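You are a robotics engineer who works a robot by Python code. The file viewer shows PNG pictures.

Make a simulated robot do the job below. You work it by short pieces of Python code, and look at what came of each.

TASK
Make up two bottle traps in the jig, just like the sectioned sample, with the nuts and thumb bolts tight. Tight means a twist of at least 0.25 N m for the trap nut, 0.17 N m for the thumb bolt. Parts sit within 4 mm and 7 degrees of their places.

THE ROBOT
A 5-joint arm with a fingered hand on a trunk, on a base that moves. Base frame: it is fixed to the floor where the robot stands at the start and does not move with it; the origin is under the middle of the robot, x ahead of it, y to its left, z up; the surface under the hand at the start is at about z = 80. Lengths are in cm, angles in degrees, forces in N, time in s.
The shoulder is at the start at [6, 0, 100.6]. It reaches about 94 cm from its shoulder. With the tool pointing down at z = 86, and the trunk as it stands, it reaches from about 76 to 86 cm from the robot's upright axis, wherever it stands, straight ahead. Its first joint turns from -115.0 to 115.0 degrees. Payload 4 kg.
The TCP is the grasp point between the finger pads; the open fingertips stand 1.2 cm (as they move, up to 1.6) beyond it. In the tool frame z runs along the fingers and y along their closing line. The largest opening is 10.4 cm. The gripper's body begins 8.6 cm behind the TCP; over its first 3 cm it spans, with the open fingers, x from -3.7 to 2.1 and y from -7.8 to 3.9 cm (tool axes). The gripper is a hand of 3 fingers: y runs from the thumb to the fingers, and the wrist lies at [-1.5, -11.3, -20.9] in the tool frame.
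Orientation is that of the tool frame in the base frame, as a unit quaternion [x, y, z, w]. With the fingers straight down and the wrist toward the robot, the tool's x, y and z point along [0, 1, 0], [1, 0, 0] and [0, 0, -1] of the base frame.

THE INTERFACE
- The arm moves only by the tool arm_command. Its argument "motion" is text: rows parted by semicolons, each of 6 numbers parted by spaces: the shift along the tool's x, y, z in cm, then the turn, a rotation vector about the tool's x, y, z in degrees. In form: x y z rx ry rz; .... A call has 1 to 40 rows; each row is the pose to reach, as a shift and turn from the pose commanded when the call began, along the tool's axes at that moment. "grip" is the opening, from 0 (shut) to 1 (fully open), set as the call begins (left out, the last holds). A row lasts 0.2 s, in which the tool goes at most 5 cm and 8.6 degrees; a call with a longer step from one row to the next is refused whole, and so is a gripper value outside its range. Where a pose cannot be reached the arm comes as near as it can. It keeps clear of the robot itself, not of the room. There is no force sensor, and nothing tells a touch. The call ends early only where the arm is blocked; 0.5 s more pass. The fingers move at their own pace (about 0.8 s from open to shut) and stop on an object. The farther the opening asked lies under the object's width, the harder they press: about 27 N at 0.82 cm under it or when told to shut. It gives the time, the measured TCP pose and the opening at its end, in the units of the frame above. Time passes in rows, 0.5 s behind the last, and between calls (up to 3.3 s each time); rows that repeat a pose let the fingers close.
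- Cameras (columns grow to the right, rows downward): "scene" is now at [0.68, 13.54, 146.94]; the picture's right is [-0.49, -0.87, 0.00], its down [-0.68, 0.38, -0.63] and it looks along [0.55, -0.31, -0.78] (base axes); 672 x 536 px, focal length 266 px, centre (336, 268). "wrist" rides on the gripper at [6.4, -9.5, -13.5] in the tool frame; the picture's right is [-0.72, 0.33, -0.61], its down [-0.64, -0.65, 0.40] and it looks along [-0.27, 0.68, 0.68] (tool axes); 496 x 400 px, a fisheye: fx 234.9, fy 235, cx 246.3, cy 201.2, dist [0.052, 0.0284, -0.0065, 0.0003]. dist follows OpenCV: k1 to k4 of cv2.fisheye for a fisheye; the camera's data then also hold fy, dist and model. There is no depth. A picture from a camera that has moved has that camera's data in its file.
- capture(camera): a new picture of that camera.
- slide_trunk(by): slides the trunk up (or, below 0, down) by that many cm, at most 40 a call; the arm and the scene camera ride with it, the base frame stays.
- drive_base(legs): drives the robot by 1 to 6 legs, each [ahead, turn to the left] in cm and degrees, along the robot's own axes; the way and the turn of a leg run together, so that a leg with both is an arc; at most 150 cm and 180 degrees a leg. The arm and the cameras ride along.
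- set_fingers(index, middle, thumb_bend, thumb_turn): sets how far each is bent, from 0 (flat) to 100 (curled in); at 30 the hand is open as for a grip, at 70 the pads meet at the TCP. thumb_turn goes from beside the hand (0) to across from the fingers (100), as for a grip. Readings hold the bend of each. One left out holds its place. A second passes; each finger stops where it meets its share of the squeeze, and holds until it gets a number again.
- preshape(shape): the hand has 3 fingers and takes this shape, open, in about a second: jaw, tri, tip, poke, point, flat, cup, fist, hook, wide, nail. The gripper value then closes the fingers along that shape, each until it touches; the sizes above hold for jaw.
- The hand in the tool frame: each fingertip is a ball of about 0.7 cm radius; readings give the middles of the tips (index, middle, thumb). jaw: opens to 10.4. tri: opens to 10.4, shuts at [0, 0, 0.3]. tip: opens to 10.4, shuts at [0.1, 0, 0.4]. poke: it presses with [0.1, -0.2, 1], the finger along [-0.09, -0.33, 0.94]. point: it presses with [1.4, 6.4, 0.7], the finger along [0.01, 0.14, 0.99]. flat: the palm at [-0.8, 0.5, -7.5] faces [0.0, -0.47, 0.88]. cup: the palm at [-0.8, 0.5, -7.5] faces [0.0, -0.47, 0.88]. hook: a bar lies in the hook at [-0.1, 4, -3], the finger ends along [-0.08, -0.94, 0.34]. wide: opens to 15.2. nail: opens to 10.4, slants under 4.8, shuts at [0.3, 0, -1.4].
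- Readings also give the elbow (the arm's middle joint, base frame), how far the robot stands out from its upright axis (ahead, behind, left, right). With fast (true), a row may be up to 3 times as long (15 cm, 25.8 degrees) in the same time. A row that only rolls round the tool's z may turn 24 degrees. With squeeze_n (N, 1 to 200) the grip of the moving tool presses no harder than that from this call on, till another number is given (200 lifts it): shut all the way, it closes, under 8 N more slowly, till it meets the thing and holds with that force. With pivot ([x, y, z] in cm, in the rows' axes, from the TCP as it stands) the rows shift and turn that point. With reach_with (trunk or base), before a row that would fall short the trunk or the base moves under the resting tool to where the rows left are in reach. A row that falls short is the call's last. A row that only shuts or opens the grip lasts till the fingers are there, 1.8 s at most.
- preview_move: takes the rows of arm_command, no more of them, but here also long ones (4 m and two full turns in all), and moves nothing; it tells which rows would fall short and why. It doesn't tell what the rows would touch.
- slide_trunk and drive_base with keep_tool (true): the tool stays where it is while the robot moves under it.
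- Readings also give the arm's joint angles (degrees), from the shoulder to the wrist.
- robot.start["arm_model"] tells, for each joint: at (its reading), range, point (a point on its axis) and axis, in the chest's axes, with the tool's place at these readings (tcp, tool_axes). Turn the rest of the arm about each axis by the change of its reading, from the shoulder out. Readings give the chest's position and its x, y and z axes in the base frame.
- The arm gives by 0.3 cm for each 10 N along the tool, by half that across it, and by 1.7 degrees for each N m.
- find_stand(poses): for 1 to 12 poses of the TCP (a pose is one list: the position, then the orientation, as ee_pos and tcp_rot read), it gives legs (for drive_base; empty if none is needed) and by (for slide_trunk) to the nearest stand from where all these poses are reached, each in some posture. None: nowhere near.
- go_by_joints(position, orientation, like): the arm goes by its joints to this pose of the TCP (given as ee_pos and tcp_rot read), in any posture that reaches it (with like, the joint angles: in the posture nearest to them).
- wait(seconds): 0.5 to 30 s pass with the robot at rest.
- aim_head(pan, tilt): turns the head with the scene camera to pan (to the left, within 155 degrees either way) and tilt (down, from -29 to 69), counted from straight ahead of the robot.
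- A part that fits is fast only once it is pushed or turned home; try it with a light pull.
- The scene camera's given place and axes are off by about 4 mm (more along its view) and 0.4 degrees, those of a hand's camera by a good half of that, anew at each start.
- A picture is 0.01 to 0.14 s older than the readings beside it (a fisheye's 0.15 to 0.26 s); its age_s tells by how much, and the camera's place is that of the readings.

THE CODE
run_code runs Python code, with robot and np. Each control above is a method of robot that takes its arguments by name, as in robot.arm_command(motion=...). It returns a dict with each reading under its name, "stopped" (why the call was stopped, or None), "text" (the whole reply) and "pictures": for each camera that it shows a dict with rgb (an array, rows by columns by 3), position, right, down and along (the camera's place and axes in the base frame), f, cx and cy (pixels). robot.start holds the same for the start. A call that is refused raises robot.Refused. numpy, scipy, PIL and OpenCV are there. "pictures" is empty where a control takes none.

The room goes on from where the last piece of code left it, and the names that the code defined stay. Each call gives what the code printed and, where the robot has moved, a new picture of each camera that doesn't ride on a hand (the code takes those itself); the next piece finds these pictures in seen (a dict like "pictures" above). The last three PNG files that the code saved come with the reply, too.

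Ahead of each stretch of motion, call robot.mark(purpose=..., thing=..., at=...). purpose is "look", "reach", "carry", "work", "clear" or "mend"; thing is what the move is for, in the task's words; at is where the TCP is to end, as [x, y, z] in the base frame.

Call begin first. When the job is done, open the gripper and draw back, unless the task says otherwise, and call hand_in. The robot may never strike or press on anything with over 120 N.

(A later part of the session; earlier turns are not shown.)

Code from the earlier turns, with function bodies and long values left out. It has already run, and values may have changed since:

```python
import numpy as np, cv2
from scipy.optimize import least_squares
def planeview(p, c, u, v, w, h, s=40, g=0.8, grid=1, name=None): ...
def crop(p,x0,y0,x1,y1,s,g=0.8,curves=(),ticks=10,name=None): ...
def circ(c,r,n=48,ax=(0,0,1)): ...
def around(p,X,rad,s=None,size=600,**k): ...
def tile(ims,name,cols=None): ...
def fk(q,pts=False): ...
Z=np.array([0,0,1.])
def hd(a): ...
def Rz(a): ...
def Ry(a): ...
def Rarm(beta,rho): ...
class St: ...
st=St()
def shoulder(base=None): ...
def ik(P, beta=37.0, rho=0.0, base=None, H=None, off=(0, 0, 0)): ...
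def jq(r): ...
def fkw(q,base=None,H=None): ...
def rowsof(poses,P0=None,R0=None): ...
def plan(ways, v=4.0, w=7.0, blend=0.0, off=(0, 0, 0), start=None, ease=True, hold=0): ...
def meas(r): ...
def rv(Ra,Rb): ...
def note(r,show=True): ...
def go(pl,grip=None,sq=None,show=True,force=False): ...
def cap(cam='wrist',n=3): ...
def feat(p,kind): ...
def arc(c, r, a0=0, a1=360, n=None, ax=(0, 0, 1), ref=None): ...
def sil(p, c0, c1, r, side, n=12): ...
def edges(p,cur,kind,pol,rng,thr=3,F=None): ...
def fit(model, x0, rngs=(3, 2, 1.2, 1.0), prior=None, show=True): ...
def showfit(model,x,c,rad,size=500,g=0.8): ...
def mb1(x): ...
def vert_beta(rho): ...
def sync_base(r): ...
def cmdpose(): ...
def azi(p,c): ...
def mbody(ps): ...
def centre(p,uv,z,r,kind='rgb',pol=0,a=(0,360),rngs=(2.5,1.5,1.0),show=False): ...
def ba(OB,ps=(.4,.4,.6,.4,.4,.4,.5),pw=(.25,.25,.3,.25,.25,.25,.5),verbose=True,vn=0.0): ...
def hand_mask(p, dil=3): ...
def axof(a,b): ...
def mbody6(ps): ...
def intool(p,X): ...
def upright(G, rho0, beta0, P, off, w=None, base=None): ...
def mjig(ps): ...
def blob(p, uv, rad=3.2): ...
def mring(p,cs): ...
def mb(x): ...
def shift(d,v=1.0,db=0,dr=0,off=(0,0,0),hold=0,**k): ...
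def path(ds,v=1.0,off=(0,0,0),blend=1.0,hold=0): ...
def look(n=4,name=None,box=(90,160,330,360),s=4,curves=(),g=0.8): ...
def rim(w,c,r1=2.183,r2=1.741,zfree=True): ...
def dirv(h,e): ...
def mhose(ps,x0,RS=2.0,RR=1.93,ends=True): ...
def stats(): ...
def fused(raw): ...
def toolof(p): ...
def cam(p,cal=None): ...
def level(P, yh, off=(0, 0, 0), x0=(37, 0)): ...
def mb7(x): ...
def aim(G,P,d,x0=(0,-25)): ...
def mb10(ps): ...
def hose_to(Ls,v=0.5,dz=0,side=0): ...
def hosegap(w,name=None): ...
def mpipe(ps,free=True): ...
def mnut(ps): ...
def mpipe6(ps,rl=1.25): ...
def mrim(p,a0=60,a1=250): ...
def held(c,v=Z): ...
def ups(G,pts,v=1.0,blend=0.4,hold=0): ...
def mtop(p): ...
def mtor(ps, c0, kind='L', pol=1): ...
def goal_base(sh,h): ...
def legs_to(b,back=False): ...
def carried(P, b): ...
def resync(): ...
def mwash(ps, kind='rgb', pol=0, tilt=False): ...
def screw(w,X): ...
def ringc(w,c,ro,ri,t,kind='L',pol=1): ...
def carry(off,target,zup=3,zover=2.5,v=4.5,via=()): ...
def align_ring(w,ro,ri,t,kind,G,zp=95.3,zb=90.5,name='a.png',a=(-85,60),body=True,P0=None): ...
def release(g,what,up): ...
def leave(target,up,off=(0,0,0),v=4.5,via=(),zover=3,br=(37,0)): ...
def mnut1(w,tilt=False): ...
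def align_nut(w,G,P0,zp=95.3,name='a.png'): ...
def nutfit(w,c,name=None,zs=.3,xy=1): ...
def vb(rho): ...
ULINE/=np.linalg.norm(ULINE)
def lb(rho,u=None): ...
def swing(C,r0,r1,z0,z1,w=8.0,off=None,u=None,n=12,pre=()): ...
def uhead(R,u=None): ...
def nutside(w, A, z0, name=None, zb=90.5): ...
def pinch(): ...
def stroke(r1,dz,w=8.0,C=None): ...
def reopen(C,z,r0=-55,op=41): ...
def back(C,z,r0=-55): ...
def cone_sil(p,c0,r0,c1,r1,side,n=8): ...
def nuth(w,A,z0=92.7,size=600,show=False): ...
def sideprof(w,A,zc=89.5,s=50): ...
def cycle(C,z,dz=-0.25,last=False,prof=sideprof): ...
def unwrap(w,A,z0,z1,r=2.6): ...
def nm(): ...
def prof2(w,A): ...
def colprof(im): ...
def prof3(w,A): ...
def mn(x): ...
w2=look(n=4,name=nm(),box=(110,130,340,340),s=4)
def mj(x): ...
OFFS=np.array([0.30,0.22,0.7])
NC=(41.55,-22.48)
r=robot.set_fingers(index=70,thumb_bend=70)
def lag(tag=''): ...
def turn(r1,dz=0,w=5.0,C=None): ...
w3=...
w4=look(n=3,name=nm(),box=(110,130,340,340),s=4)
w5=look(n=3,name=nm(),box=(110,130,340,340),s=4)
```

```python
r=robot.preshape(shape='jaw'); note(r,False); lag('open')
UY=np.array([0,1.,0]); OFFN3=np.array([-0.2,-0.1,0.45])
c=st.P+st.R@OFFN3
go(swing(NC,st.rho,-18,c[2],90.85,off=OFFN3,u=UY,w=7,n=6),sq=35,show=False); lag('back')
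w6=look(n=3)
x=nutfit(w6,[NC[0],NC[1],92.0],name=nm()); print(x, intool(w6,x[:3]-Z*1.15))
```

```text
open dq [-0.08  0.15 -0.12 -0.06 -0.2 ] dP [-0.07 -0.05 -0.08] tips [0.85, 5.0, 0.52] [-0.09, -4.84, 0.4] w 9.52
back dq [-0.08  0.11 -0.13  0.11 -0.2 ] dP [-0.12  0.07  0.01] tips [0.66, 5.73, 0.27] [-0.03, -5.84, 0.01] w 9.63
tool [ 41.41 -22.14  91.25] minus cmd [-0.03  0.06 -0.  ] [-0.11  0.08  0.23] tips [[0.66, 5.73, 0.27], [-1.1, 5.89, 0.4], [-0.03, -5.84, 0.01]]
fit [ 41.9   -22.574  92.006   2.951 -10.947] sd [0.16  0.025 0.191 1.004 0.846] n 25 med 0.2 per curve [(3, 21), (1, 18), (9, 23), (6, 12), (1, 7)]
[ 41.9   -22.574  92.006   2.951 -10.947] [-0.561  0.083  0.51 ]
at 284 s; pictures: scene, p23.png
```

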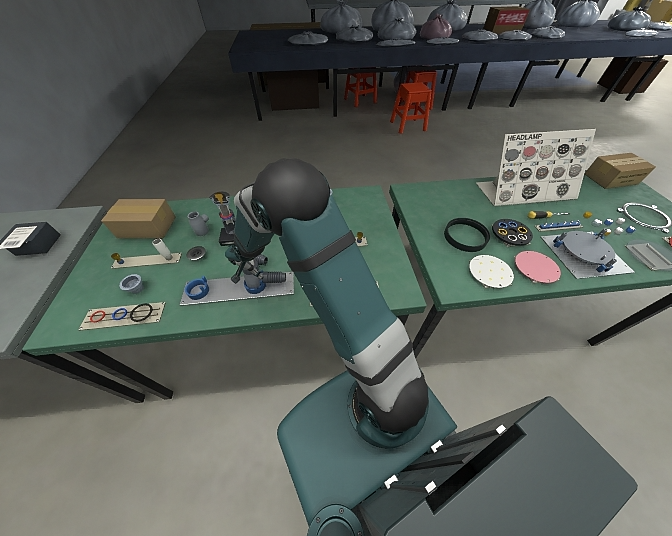

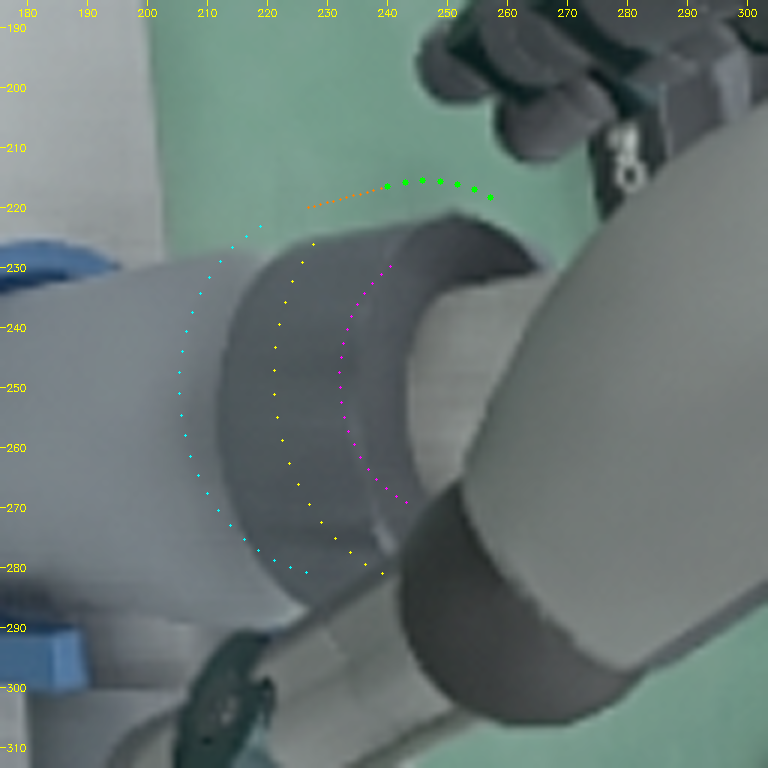

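```python
crop(w6,110,130,340,360,4,name=nm(),g=0.7,curves=[circ([41.55,-22.48,92.0],2.603),circ([41.55,-22.48,89.67],2.603),circ([41.58,-22.55,83.3],2.9),circ([41.58,-22.55,83.3],3.6)])
s=cam(cap('scene',n=6))
around(s,[41.6,-23,87],12,size=800,name=nm(),g=0.7)
crop(w2,110,130,340,360,4,name=nm(),g=0.7,curves=[circ([41.55,-22.48,92.0],2.603),circ([41.55,-22.48,89.67],2.603),circ([41.58,-22.55,83.3],2.9),circ([41.58,-22.55,83.3],3.6)])
```

```text
at 288 s; pictures: p24.png, p25.png, p26.png
```

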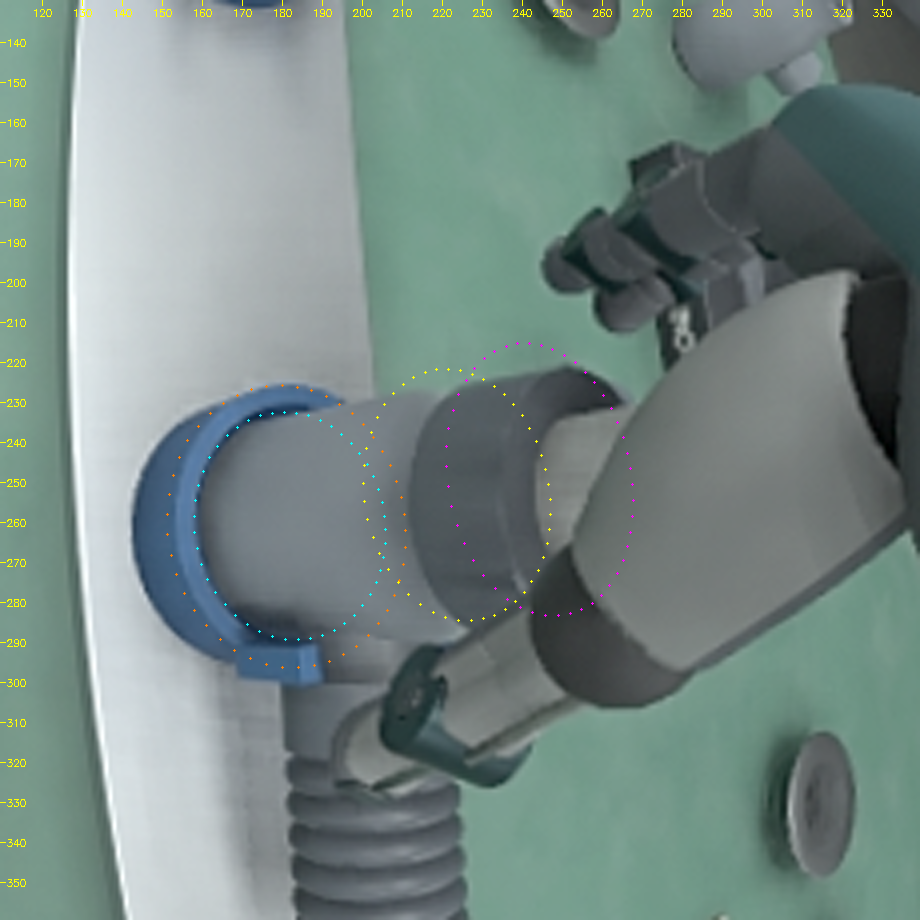

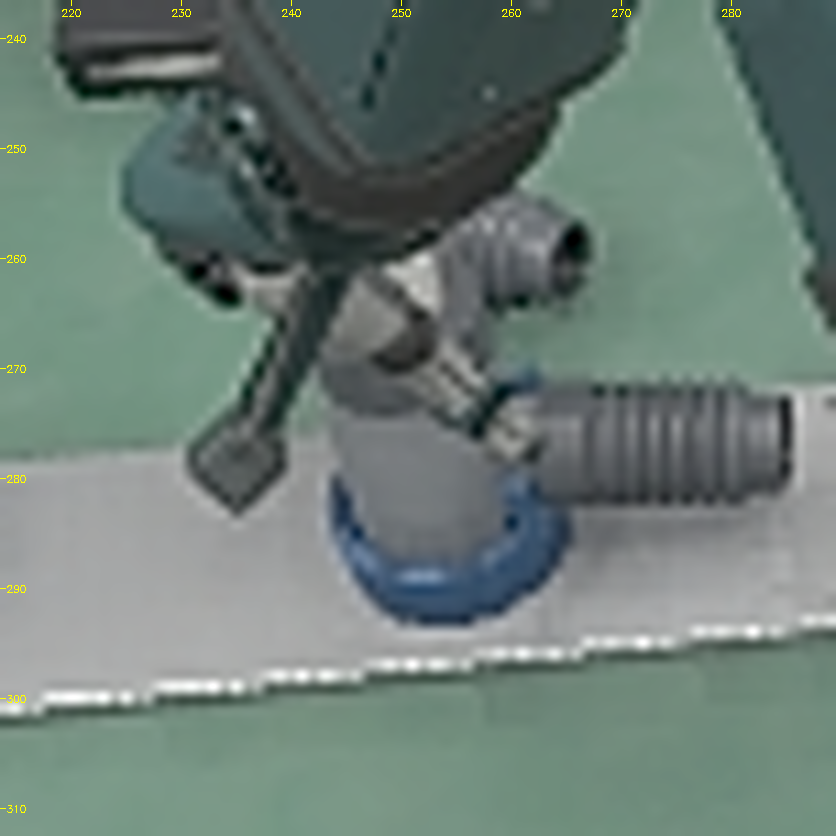

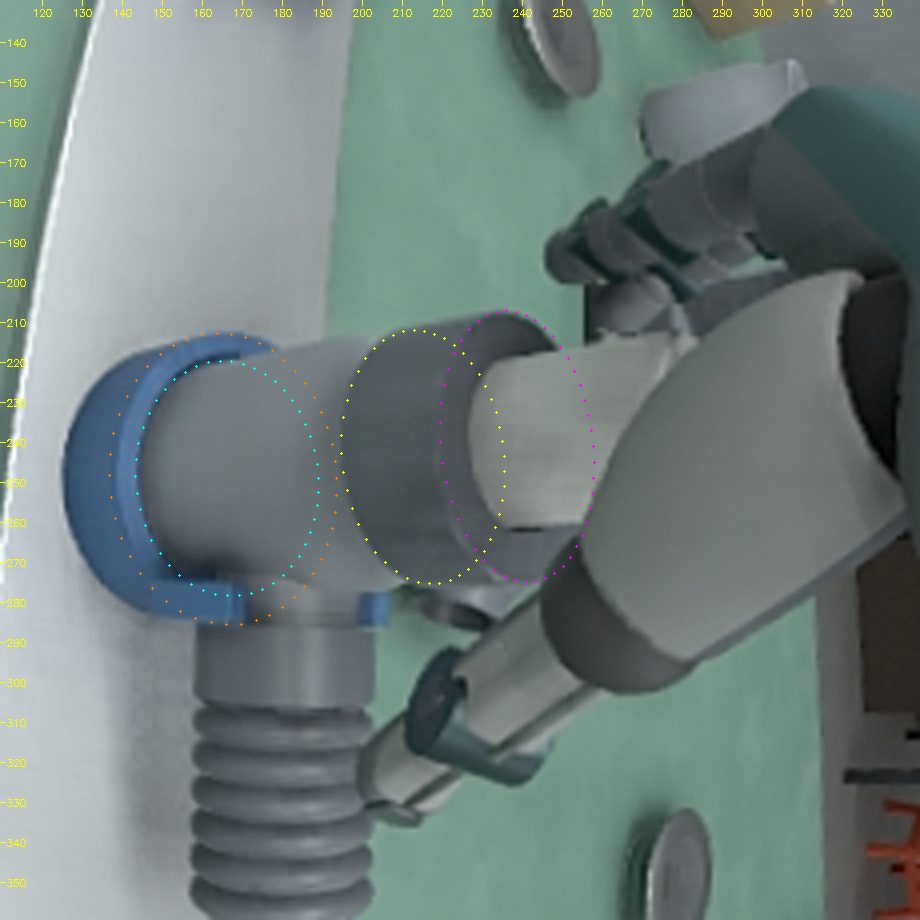

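```python
w7=look(n=4)
crop(w7,110,130,340,360,4,name=nm(),g=0.7,curves=[circ([41.55,-22.48,92.0],2.603),circ([41.55,-22.48,89.67],2.603),circ([41.58,-22.55,83.3],2.9),circ([41.58,-22.55,83.3],3.6)])
for ww in (w3,w4,w5): pass
tile([crop(ww,130,170,300,340,3,g=0.7,curves=[circ([41.55,-22.48,92.0],2.603),circ([41.55,-22.48,89.67],2.603),circ([41.58,-22.55,83.3],2.9)]) for ww in (w3,w4,w5)],nm(),cols=3)
```

```text
tool [ 41.41 -22.14  91.25] minus cmd [-0.03  0.06 -0.  ] [-0.11  0.08  0.23] tips [[0.66, 5.73, 0.27], [-1.1, 5.89, 0.4], [-0.03, -5.84, 0.01]]
at 292 s; pictures: p27.png, p28.png
```

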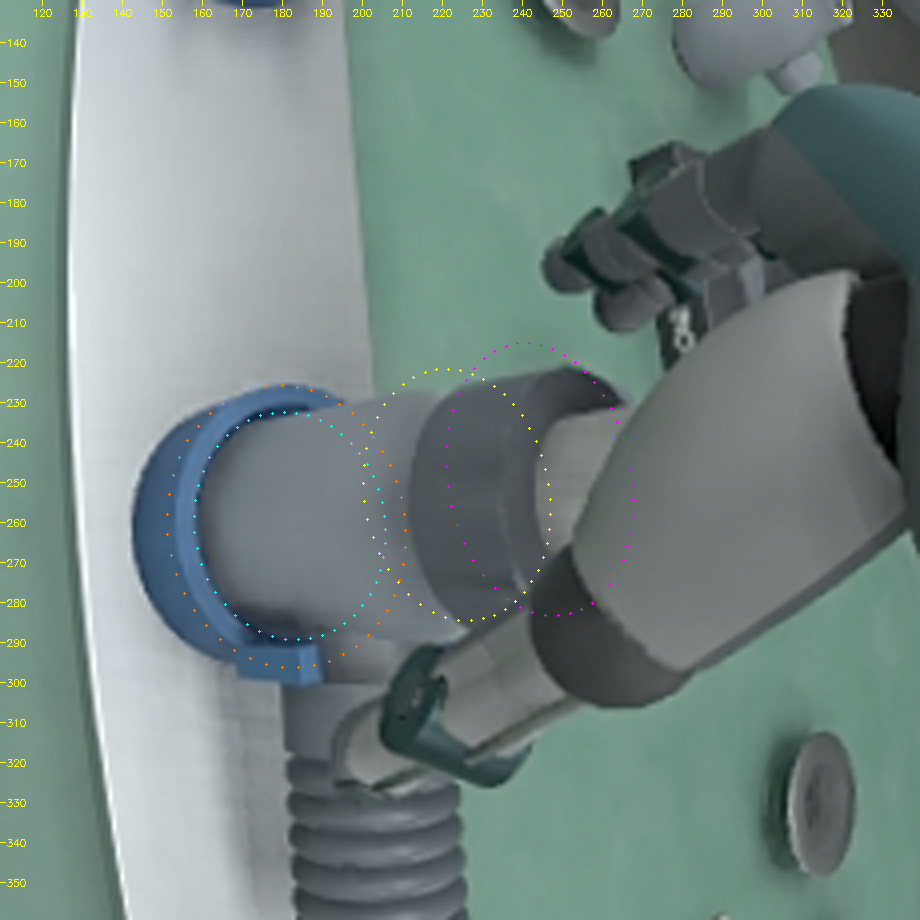

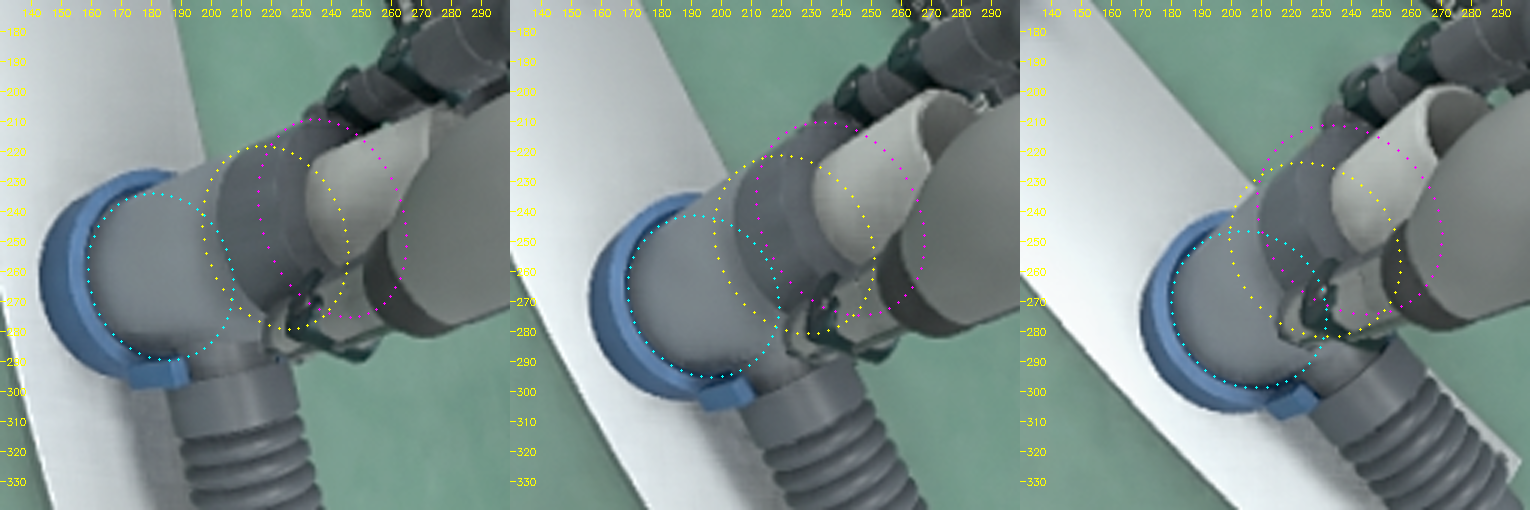

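```python
def mtrap(ps,s=None):
    def m(x):
        c=np.array(x[:3]); v=axof(x[3],x[4])[:,2]; o=[]
        for p in ps:
            az=azi(p,c)
            o+=[(p,arc(c,1.62,az+110,az+240,ax=v),'L',-1),(p,arc(c,2.603,az+130,az+240,ax=v),'L',-1),(p,arc(c-v*2.33,2.603,az+110,az+250,ax=v),'L',1),(p,sil(p,c-v*.3,c-v*2,2.603,1),'rgb',0),(p,arc(c,2.603,az+30,az+105,ax=v),'rgb',0),
                (p,sil(p,c-v*3.8,c-v*8,2.78,1),'rgb',0),(p,sil(p,c-v*3.8,c-v*5.2,2.78,-1),'rgb',0),(p,sil(p,c+v*.5,c+v*2,1.555,1),'rgb',0)]
        return o
    return m
for ww,x0 in ((w2,[41.55,-22.48,92,0,0]),(w7,[42.3,-22.8,92.3,2,4])):
    m=mtrap([ww]); x=fit(m,x0,prior=[1,1,.5,5,5],rngs=(5,3,2,1.2,1)); v=axof(x[3],x[4])[:,2]
    print('top',x[:3].round(2),'axis',v.round(3),'bottom',(x[:3]-v*11.1).round(2))
    around(ww,x[:3]-Z*3,7,size=800,name=nm(),curves=[k[1][0] for k in m(x)],g=0.7)
```

```text
fit [ 41.471 -22.48   91.952   0.037  -1.369] sd [0.046 0.013 0.042 0.177 0.447] n 106 med 0.28 per curve [(21, 21), (11, 18), (21, 23), (12, 12), (11, 12), (11, 12), (12, 12), (2, 12)]
top [ 41.47 -22.48  91.95] axis [-0.024 -0.001  1.   ] bottom [ 41.74 -22.47  80.86]
fit [ 42.423 -23.071  92.051   3.134   2.965] sd [0.059 0.011 0.059 0.177 0.498] n 81 med 0.23 per curve [(16, 21), (6, 18), (19, 23), (12, 12), (8, 12), (12, 12), (3, 12), (0, 12)]
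top [ 42.42 -23.07  92.05] axis [ 0.052 -0.055  0.997] bottom [ 41.85 -22.46  80.98]
at 292 s; pictures: p29.png, p30.png
```

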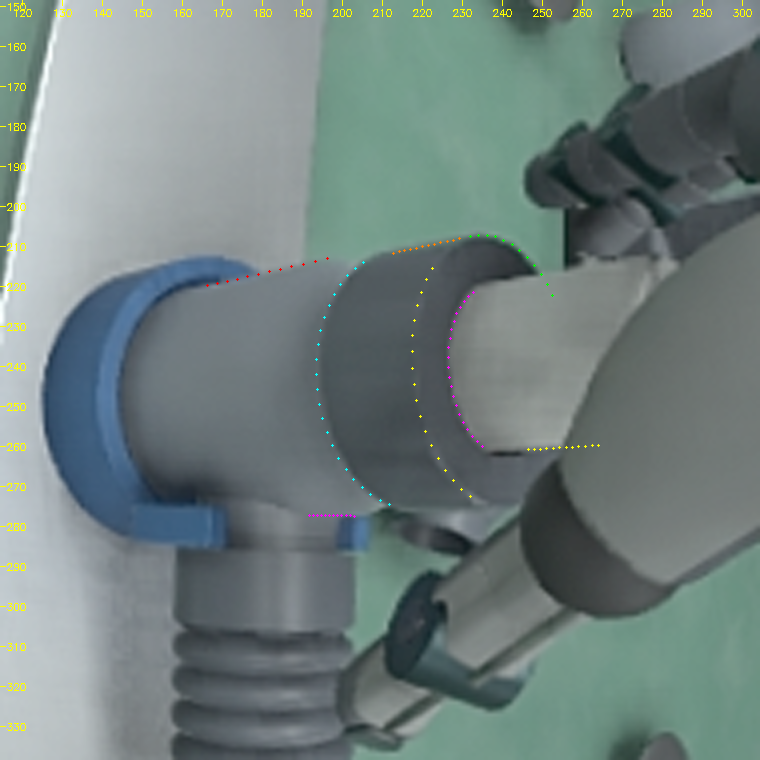

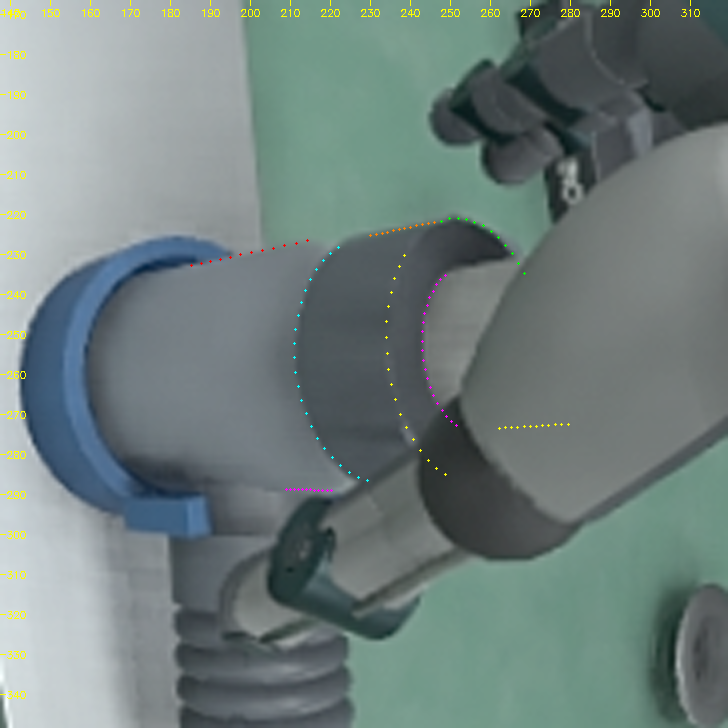

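```python
robot.mark(purpose='mend',thing='trap body leaning in the jig',at=[41.4,-22.2,91.2])
go(plan([(42.33,-23.0,90.95,st.beta,st.rho)],off=OFFN3,v=1),show=False)
go(shift((0,0,0)),grip=0,sq=12,show=False); lag('shut'); print(st.r['fingertips'])
w8=look(n=2,name=nm(),box=(130,150,330,350),s=4)
```

```text
shut dq [-0.08 -0.    0.    0.19 -0.2 ] dP [-0.05 -0.17 -0.12] tips [0.58, 4.41, 0.56] [-0.02, -3.21, 0.24] w 5.99
[[0.58, 4.41, 0.56], [-1.13, 3.1, 0.4], [-0.02, -3.21, 0.24]]
tool [ 42.18 -22.74  91.31] minus cmd [-0.05 -0.02 -0.04] [-0.22  0.16  0.17] tips [[0.58, 4.41, 0.56], [-1.13, 3.1, 0.4], [-0.02, -3.21, 0.24]]
at 296 s; pictures: scene, p31.png
```

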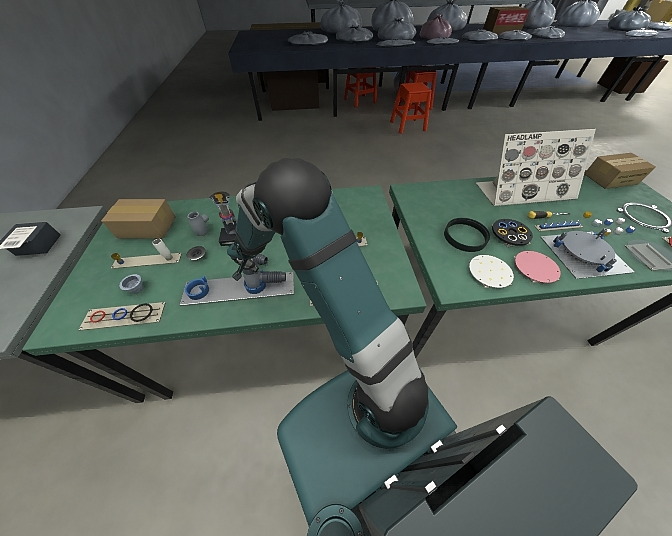

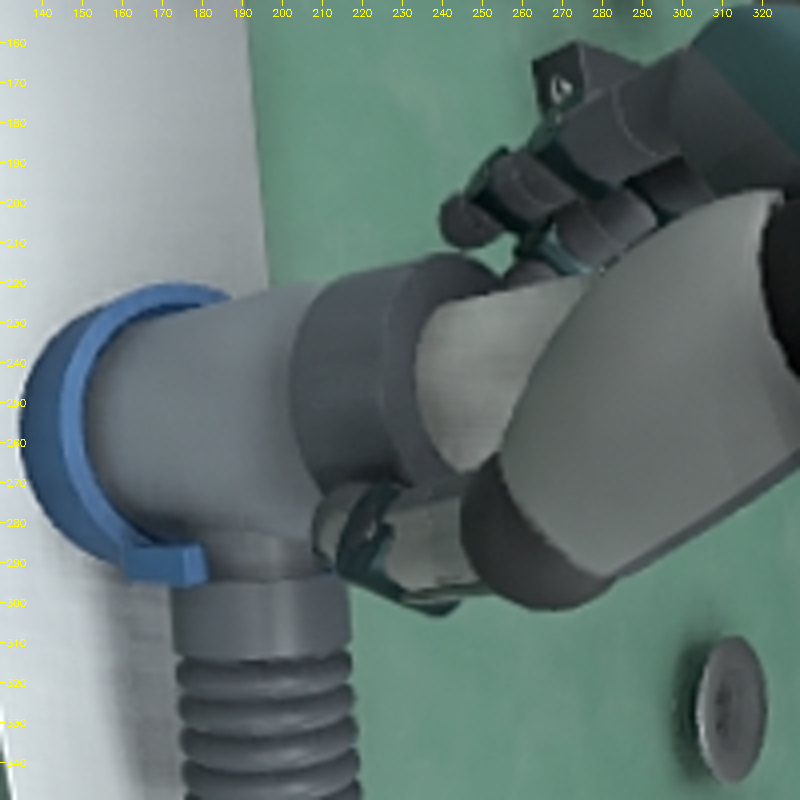

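```python
w8=look(n=2,name=nm(),box=(130,150,330,350),s=4)
r=robot.capture(camera='wrist'); print({k:v for k,v in r.items() if k not in('pictures',)})
```

```text
tool [ 42.18 -22.74  91.31] minus cmd [-0.05 -0.02 -0.04] [-0.22  0.16  0.17] tips [[0.58, 4.41, 0.56], [-1.13, 3.1, 0.4], [-0.02, -3.21, 0.24]]
{'stopped': None, 'text': 'taken', 'taken': ''}
at 296 s; pictures: p32.png
```

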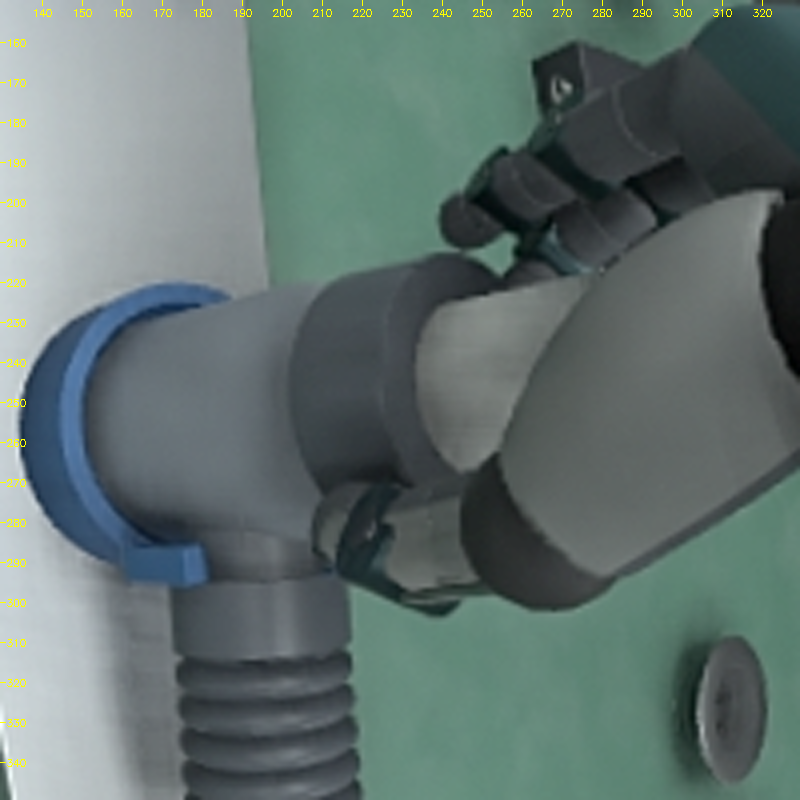

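```python
go(plan([(41.55,-22.5,90.85,st.beta,st.rho)],off=OFFN3,v=0.35),show=False); lag('centred'); print(st.r['fingertips'],st.r['bend'])
w8=look(n=2,name=nm(),box=(130,150,330,350),s=4)
m=mtrap([w8]); x=fit(m,[41.55,-22.5,92,0,0],prior=[1,1,.5,5,5],rngs=(5,3,2,1.2,1)); v=axof(x[3],x[4])[:,2]
print('top',x[:3].round(2),'axis',v.round(3),'bottom',(x[:3]-v*11.1).round(2),intool(w8,x[:3]-v*1.15))
```

```text
centred dq [-0.09  0.02  0.05 -0.18  0.  ] dP [ 0.07 -0.04 -0.05] tips [0.56, 4.2, 0.54] [-0.14, -3.1, 0.23] w 5.76
[[0.56, 4.2, 0.54], [-1.13, 3.1, 0.4], [-0.14, -3.1, 0.23]] [42.0, 52.0, 52.0, 100.0]
tool [ 41.45 -22.19  91.19] minus cmd [ 0.01  0.03 -0.07] [-0.03 -0.07  0.1 ] tips [[0.56, 4.2, 0.54], [-1.13, 3.1, 0.4], [-0.14, -3.1, 0.23]]
fit [ 41.804 -22.287  91.912  -1.223  -0.066] sd [0.047 0.009 0.051 0.145 0.412] n 80 med 0.2 per curve [(20, 21), (6, 18), (16, 23), (12, 12), (10, 12), (11, 12), (0, 12), (0, 12)]
top [ 41.8  -22.29  91.91] axis [-0.001  0.021  1.   ] bottom [ 41.82 -22.52  80.81] [-0.231  0.19   0.479]
at 298 s; pictures: scene, p33.png
```

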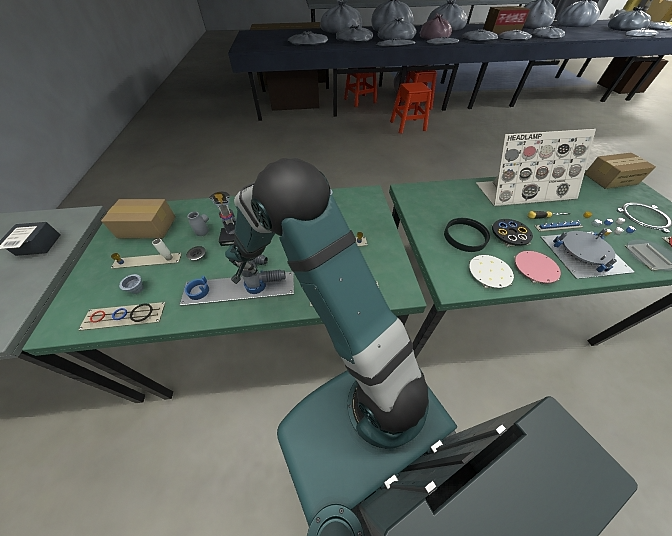

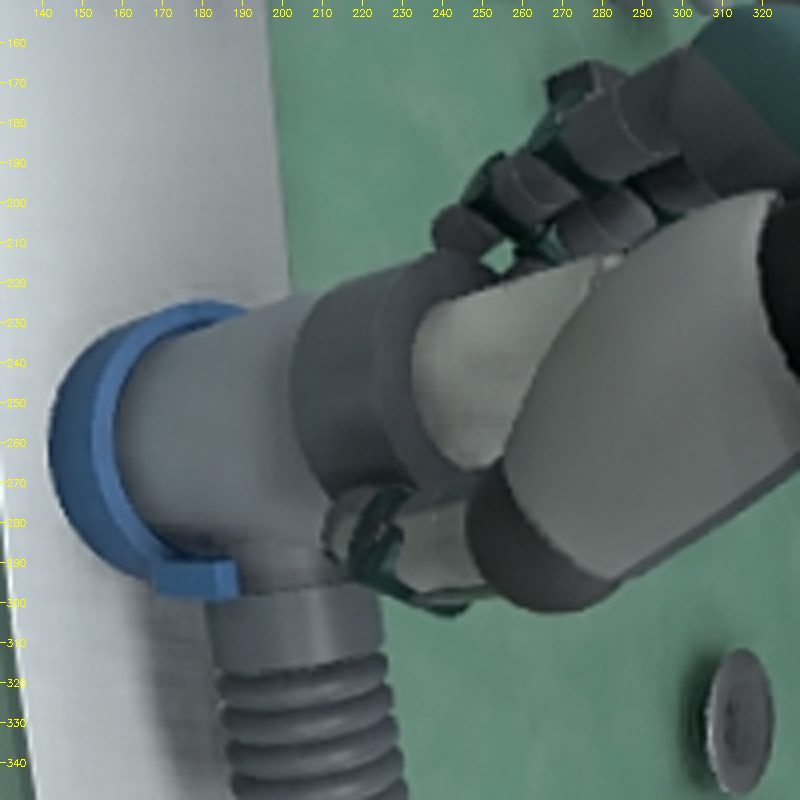

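```python
robot.mark(purpose='work',thing='trap nut (right trap)',at=[41.4,-22.3,91.2])
go(shift((0,0,0),hold=1),grip=0,sq=35,show=False); lag('sq35'); print(st.r['fingertips'],st.r['bend'])
w8=look(n=2,name=nm(),box=(130,150,330,350),s=4)
```

```text
sq35 dq [-0.09  0.02 -0.05  0.12 -0.1 ] dP [ 0.04 -0.03 -0.01] tips [0.53, 3.4, 0.61] [-0.05, -2.81, 0.29] w 5.02
[[0.53, 3.4, 0.61], [-1.15, 3.16, 0.49], [-0.05, -2.81, 0.29]] [48.0, 51.0, 57.0, 100.0]
tool [ 41.42 -22.21  91.19] minus cmd [-0.02  0.01 -0.06] [-0.11  0.06  0.11] tips [[0.53, 3.4, 0.61], [-1.15, 3.16, 0.49], [-0.05, -2.81, 0.29]]
at 299 s; pictures: scene, p34.png
```

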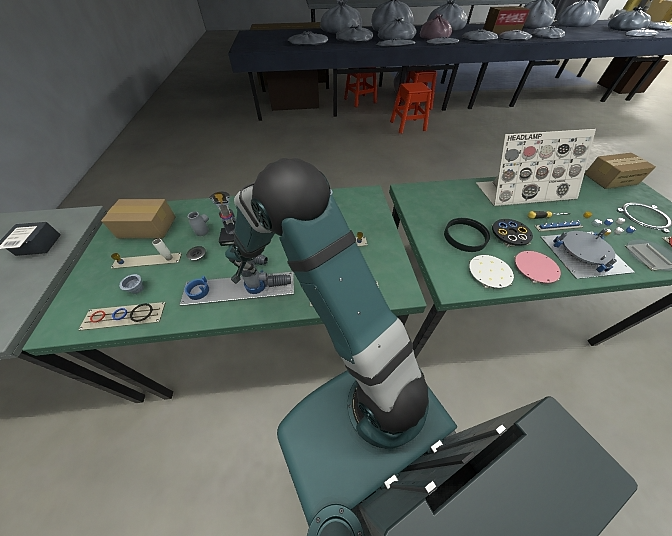

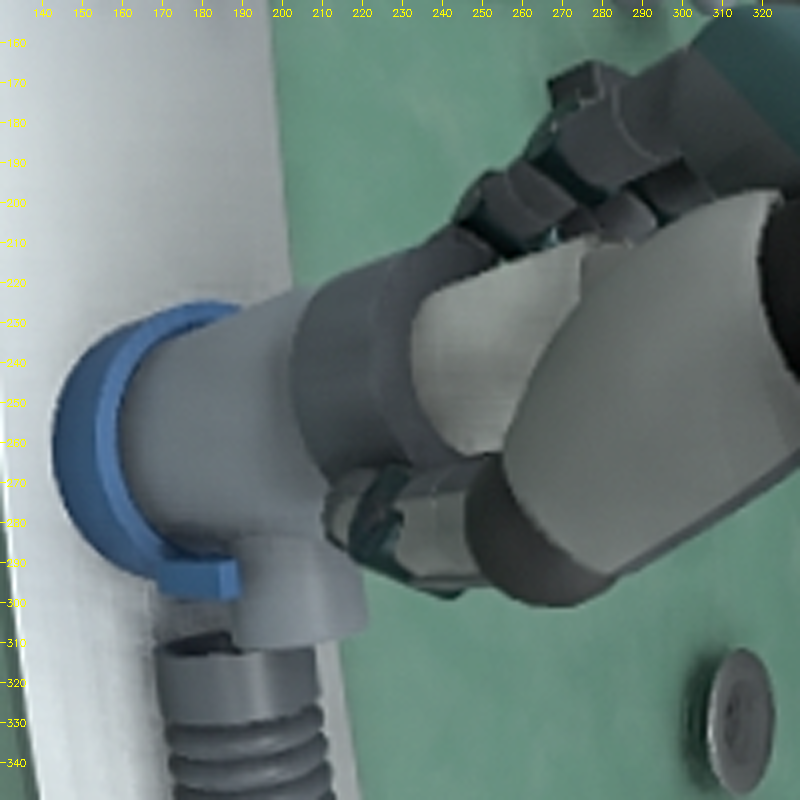

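```python
w9=look(n=3,name=nm(),box=(90,150,330,400),s=4)
s=cam(cap('scene',n=6))
around(s,[41.0,-27,84],13,size=800,name=nm(),g=0.7)
m=mtrap([w9]); x=fit(m,[41.8,-22.3,92,0,0],prior=[1,1,.5,5,5],rngs=(5,3,2,1.2,1)); v=axof(x[3],x[4])[:,2]
print('top',x[:3].round(2),'axis',v.round(3),'bottom',(x[:3]-v*11.1).round(2),intool(w9,x[:3]-v*1.15))
```

```text
tool [ 41.42 -22.21  91.19] minus cmd [-0.02  0.01 -0.06] [-0.11  0.06  0.11] tips [[0.53, 3.4, 0.61], [-1.15, 3.16, 0.49], [-0.05, -2.81, 0.29]]
fit [ 41.566 -22.053  92.236  -2.578  -2.902] sd [0.062 0.011 0.066 0.151 0.354] n 75 med 0.2 per curve [(21, 21), (5, 18), (15, 23), (12, 12), (6, 12), (11, 12), (0, 12), (0, 12)]
top [ 41.57 -22.05  92.24] axis [-0.051  0.045  0.998] bottom [ 42.13 -22.55  81.16] [-0.034  0.219  0.108]
at 299 s; pictures: p35.png, p36.png
```

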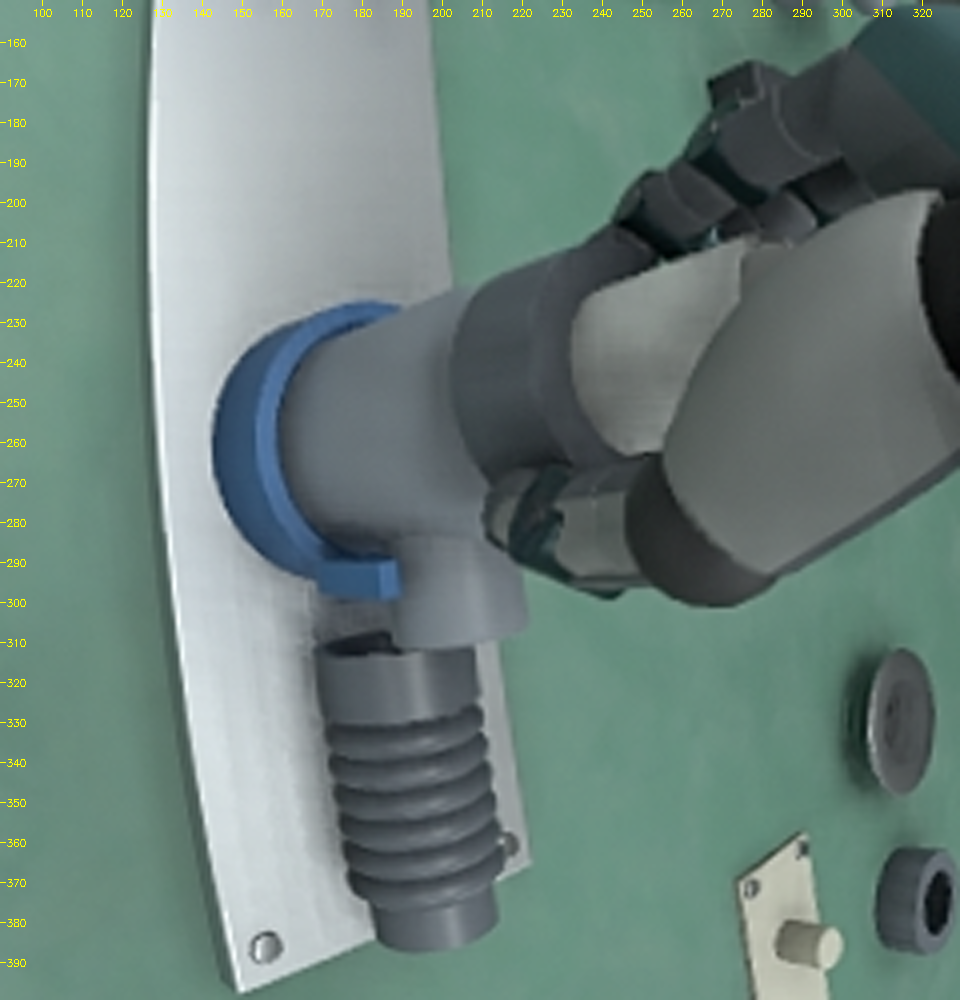

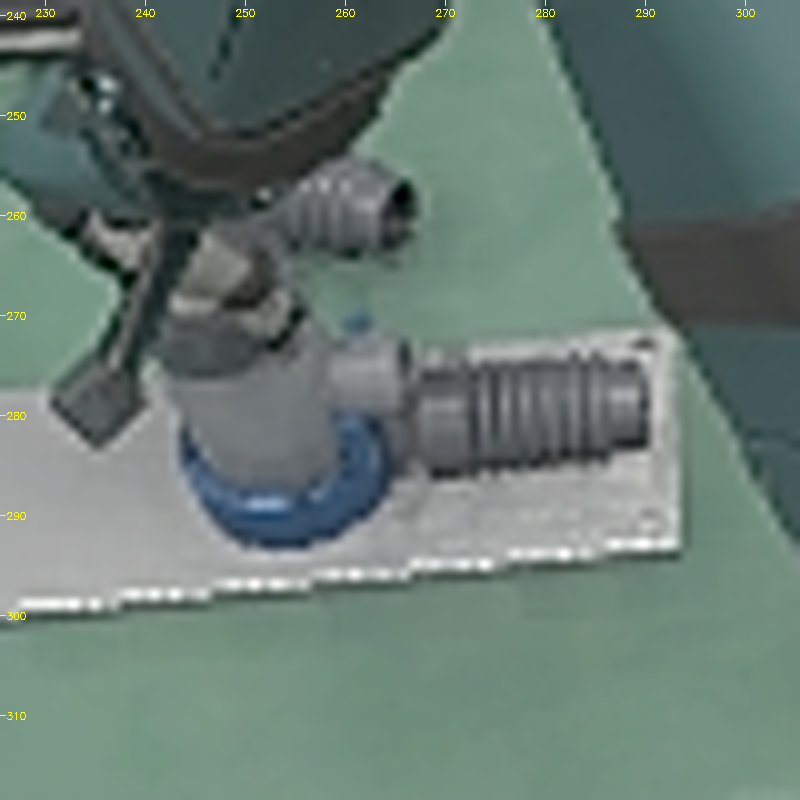

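```python
def gcentre():
    t=np.array(st.r['fingertips']); s=least_squares(lambda x:np.hypot(t[:,0]-x[0],t[:,1]-x[1])-x[2],[0,0,3]).x
    return np.r_[s[:2],t[:,2].mean()],s[2]
OG,rr=gcentre(); print(OG,rr)
OG[0]=-0.15
NC=(41.62,-22.52)
def turn3(r1,dz=0,w=4.0):
    c=st.P+st.R@OG
    go(swing(NC,st.rho,r1,c[2],c[2]+dz,off=OG,u=UY,w=w,n=4),show=False); lag('rho %.0f'%r1); print(st.r['fingertips'])
turn3(-5,dz=-0.05)
wa=look(n=2,name=nm(),box=(130,150,330,350),s=4)
```

```text
[0.115 0.307 0.463] 3.121049103625578
rho -5 dq [-0.33  0.21 -0.09 -0.42 -0.6 ] dP [ 0.07  0.3  -0.03] tips [0.6, 3.43, 0.61] [-0.4, -2.74, 0.14] w 4.83
[[0.6, 3.43, 0.61], [-1.16, 3.22, 0.59], [-0.4, -2.74, 0.14]]
tool [ 41.34 -22.2   91.17] minus cmd [ 0.07  0.31 -0.06] [-0.18 -0.36  0.77] tips [[0.6, 3.43, 0.61], [-1.16, 3.22, 0.59], [-0.4, -2.74, 0.14]]
at 300 s; pictures: scene, p37.png
```

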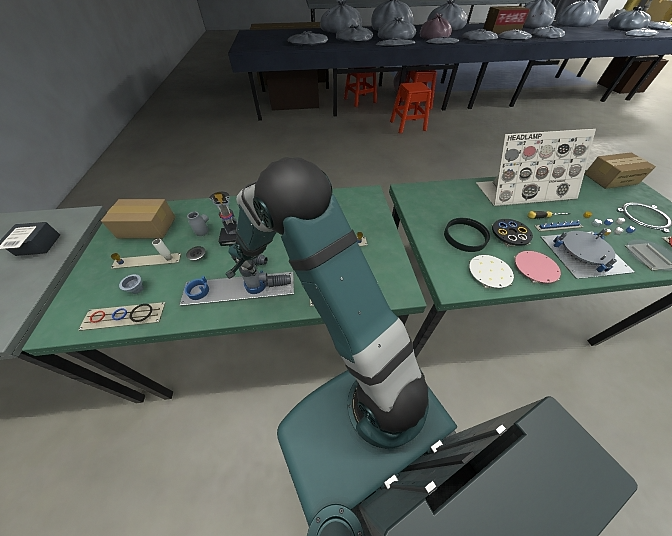

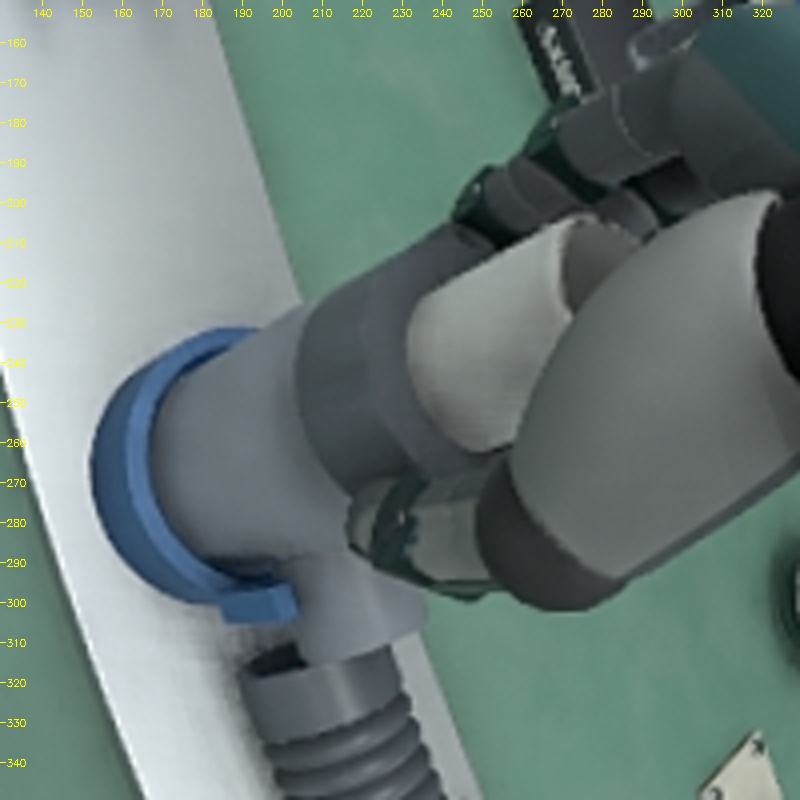

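```python
def mring2(p):
    def m(x):
        c=np.array([x[0],x[1],83.3]); az=azi(p,c)
        return [(p,arc(c,x[2],az+100,az+235),'rgb',0),(p,arc(c,x[3],az+75,az+130),'rgb',0),(p,arc(c-Z*2.5,x[3],az+120,az+240),'rgb',0)]
    return m
def trapfit(w,x0=(41.7,-22.3,92,0,0),name=None,R0=(41.58,-22.55)):
    m=mtrap([w]); x=fit(m,list(x0),prior=[1,1,.5,5,5],rngs=(5,3,2,1.2,1)); v=axof(x[3],x[4])[:,2]
    mr=mring2(w); xr=fit(mr,[*R0,2.95,3.6],prior=[1,1,.1,.1])
    print('top',x[:3].round(2),'axis',v.round(3),'at ring',(x[:3]-v*8.7).round(2),'ring',xr.round(2),'in tool',intool(w,x[:3]-v*1.15))
    if name: around(w,x[:3]-Z*4,7.5,size=900,name=name,curves=[k[1][0] for k in m(x)+mr(xr)],g=0.7)
    return x
trapfit(wa,name=nm()); trapfit(w9); trapfit(w2);
```

```text
fit [ 41.891 -22.166  91.912  -1.964   0.582] sd [0.048 0.007 0.06  0.126 0.369] n 79 med 0.18 per curve [(19, 21), (8, 18), (15, 23), (12, 12), (8, 12), (12, 12), (0, 12), (0, 12)]
fit [ 41.765 -22.548   3.103   3.64 ] sd [0.011 0.006 0.009 0.009] n 54 med 0.1 per curve [(22, 22), (8, 9), (20, 20)]
top [ 41.89 -22.17  91.91] axis [0.01  0.034 0.999] at ring [ 41.8  -22.46  83.22] ring [ 41.77 -22.55   3.1    3.64] in tool [-0.249  0.468  0.429]
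fit [ 41.565 -22.054  92.237  -2.576  -2.925] sd [0.059 0.011 0.064 0.144 0.34 ] n 75 med 0.19 per curve [(21, 21), (5, 18), (15, 23), (12, 12), (6, 12), (11, 12), (0, 12), (0, 12)]
fit [ 41.787 -22.571   3.092   3.629] sd [0.012 0.006 0.01  0.009] n 54 med 0.1 per curve [(22, 22), (8, 9), (20, 20)]
top [ 41.57 -22.05  92.24] axis [-0.051  0.045  0.998] at ring [ 42.01 -22.44  83.56] ring [ 41.79 -22.57   3.09   3.63] in tool [-0.034  0.218  0.107]
fit [ 41.474 -22.48   91.948   0.018  -1.319] sd [0.044 0.013 0.039 0.176 0.414] n 106 med 0.28 per curve [(21, 21), (11, 18), (21, 23), (12, 12), (11, 12), (11, 12), (12, 12), (2, 12)]
fit [ 41.817 -22.529   3.115   3.65 ] sd [0.011 0.005 0.01  0.008] n 53 med 0.1 per curve [(21, 22), (8, 9), (20, 20)]
top [ 41.47 -22.48  91.95] axis [-0.023 -0.     1.   ] at ring [ 41.67 -22.48  83.25] ring [ 41.82 -22.53   3.12   3.65] in tool [0.583 0.197 0.668]
at 300 s; pictures: p38.png
```

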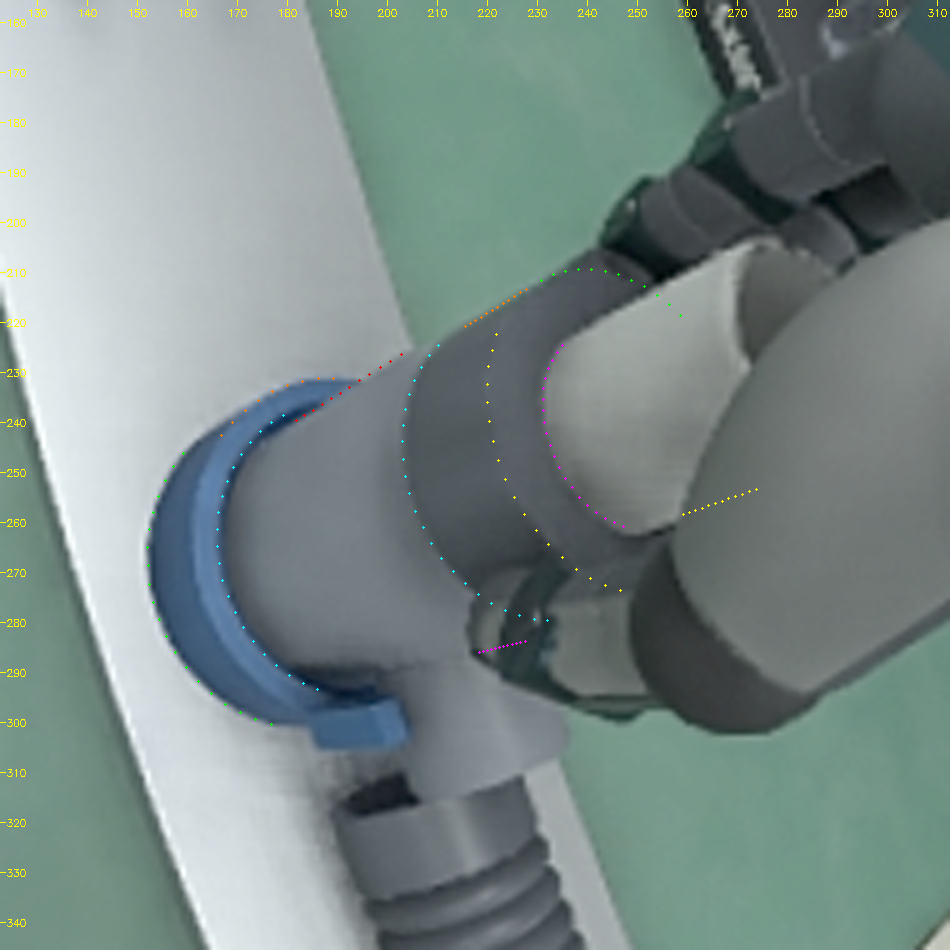

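```python
NC=(41.72,-22.48); OG=np.array([-0.12,0.35,0.46])
turn3(7,dz=0)
wb=look(n=2,name=nm(),box=(130,150,330,350),s=4); trapfit(wb,x0=(41.9,-22.2,91.9,-2,0.5));
```

```text
rho 7 dq [-0.4   0.12  0.01 -0.52 -1.1 ] dP [0.03 0.27 0.04] tips [0.56, 3.4, 0.63] [-0.45, -2.76, 0.2] w 4.84
[[0.56, 3.4, 0.63], [-1.16, 3.22, 0.59], [-0.45, -2.76, 0.2]]
tool [ 41.38 -22.2   91.21] minus cmd [ 0.02  0.31 -0.04] [-0.45 -0.56  1.25] tips [[0.56, 3.4, 0.63], [-1.16, 3.22, 0.59], [-0.45, -2.76, 0.2]]
fit [ 41.881 -22.134  91.869  -1.55    0.877] sd [0.041 0.007 0.058 0.13  0.324] n 82 med 0.19 per curve [(20, 21), (10, 18), (14, 23), (12, 12), (9, 12), (12, 12), (0, 12), (0, 12)]
fit [ 41.682 -22.437   3.096   3.628] sd [0.009 0.007 0.009 0.008] n 55 med 0.1 per curve [(22, 22), (9, 9), (20, 20)]
top [ 41.88 -22.13  91.87] axis [0.015 0.027 1.   ] at ring [ 41.75 -22.37  83.17] ring [ 41.68 -22.44   3.1    3.63] in tool [-0.162  0.464  0.483]
at 301 s; pictures: scene, p39.png
```

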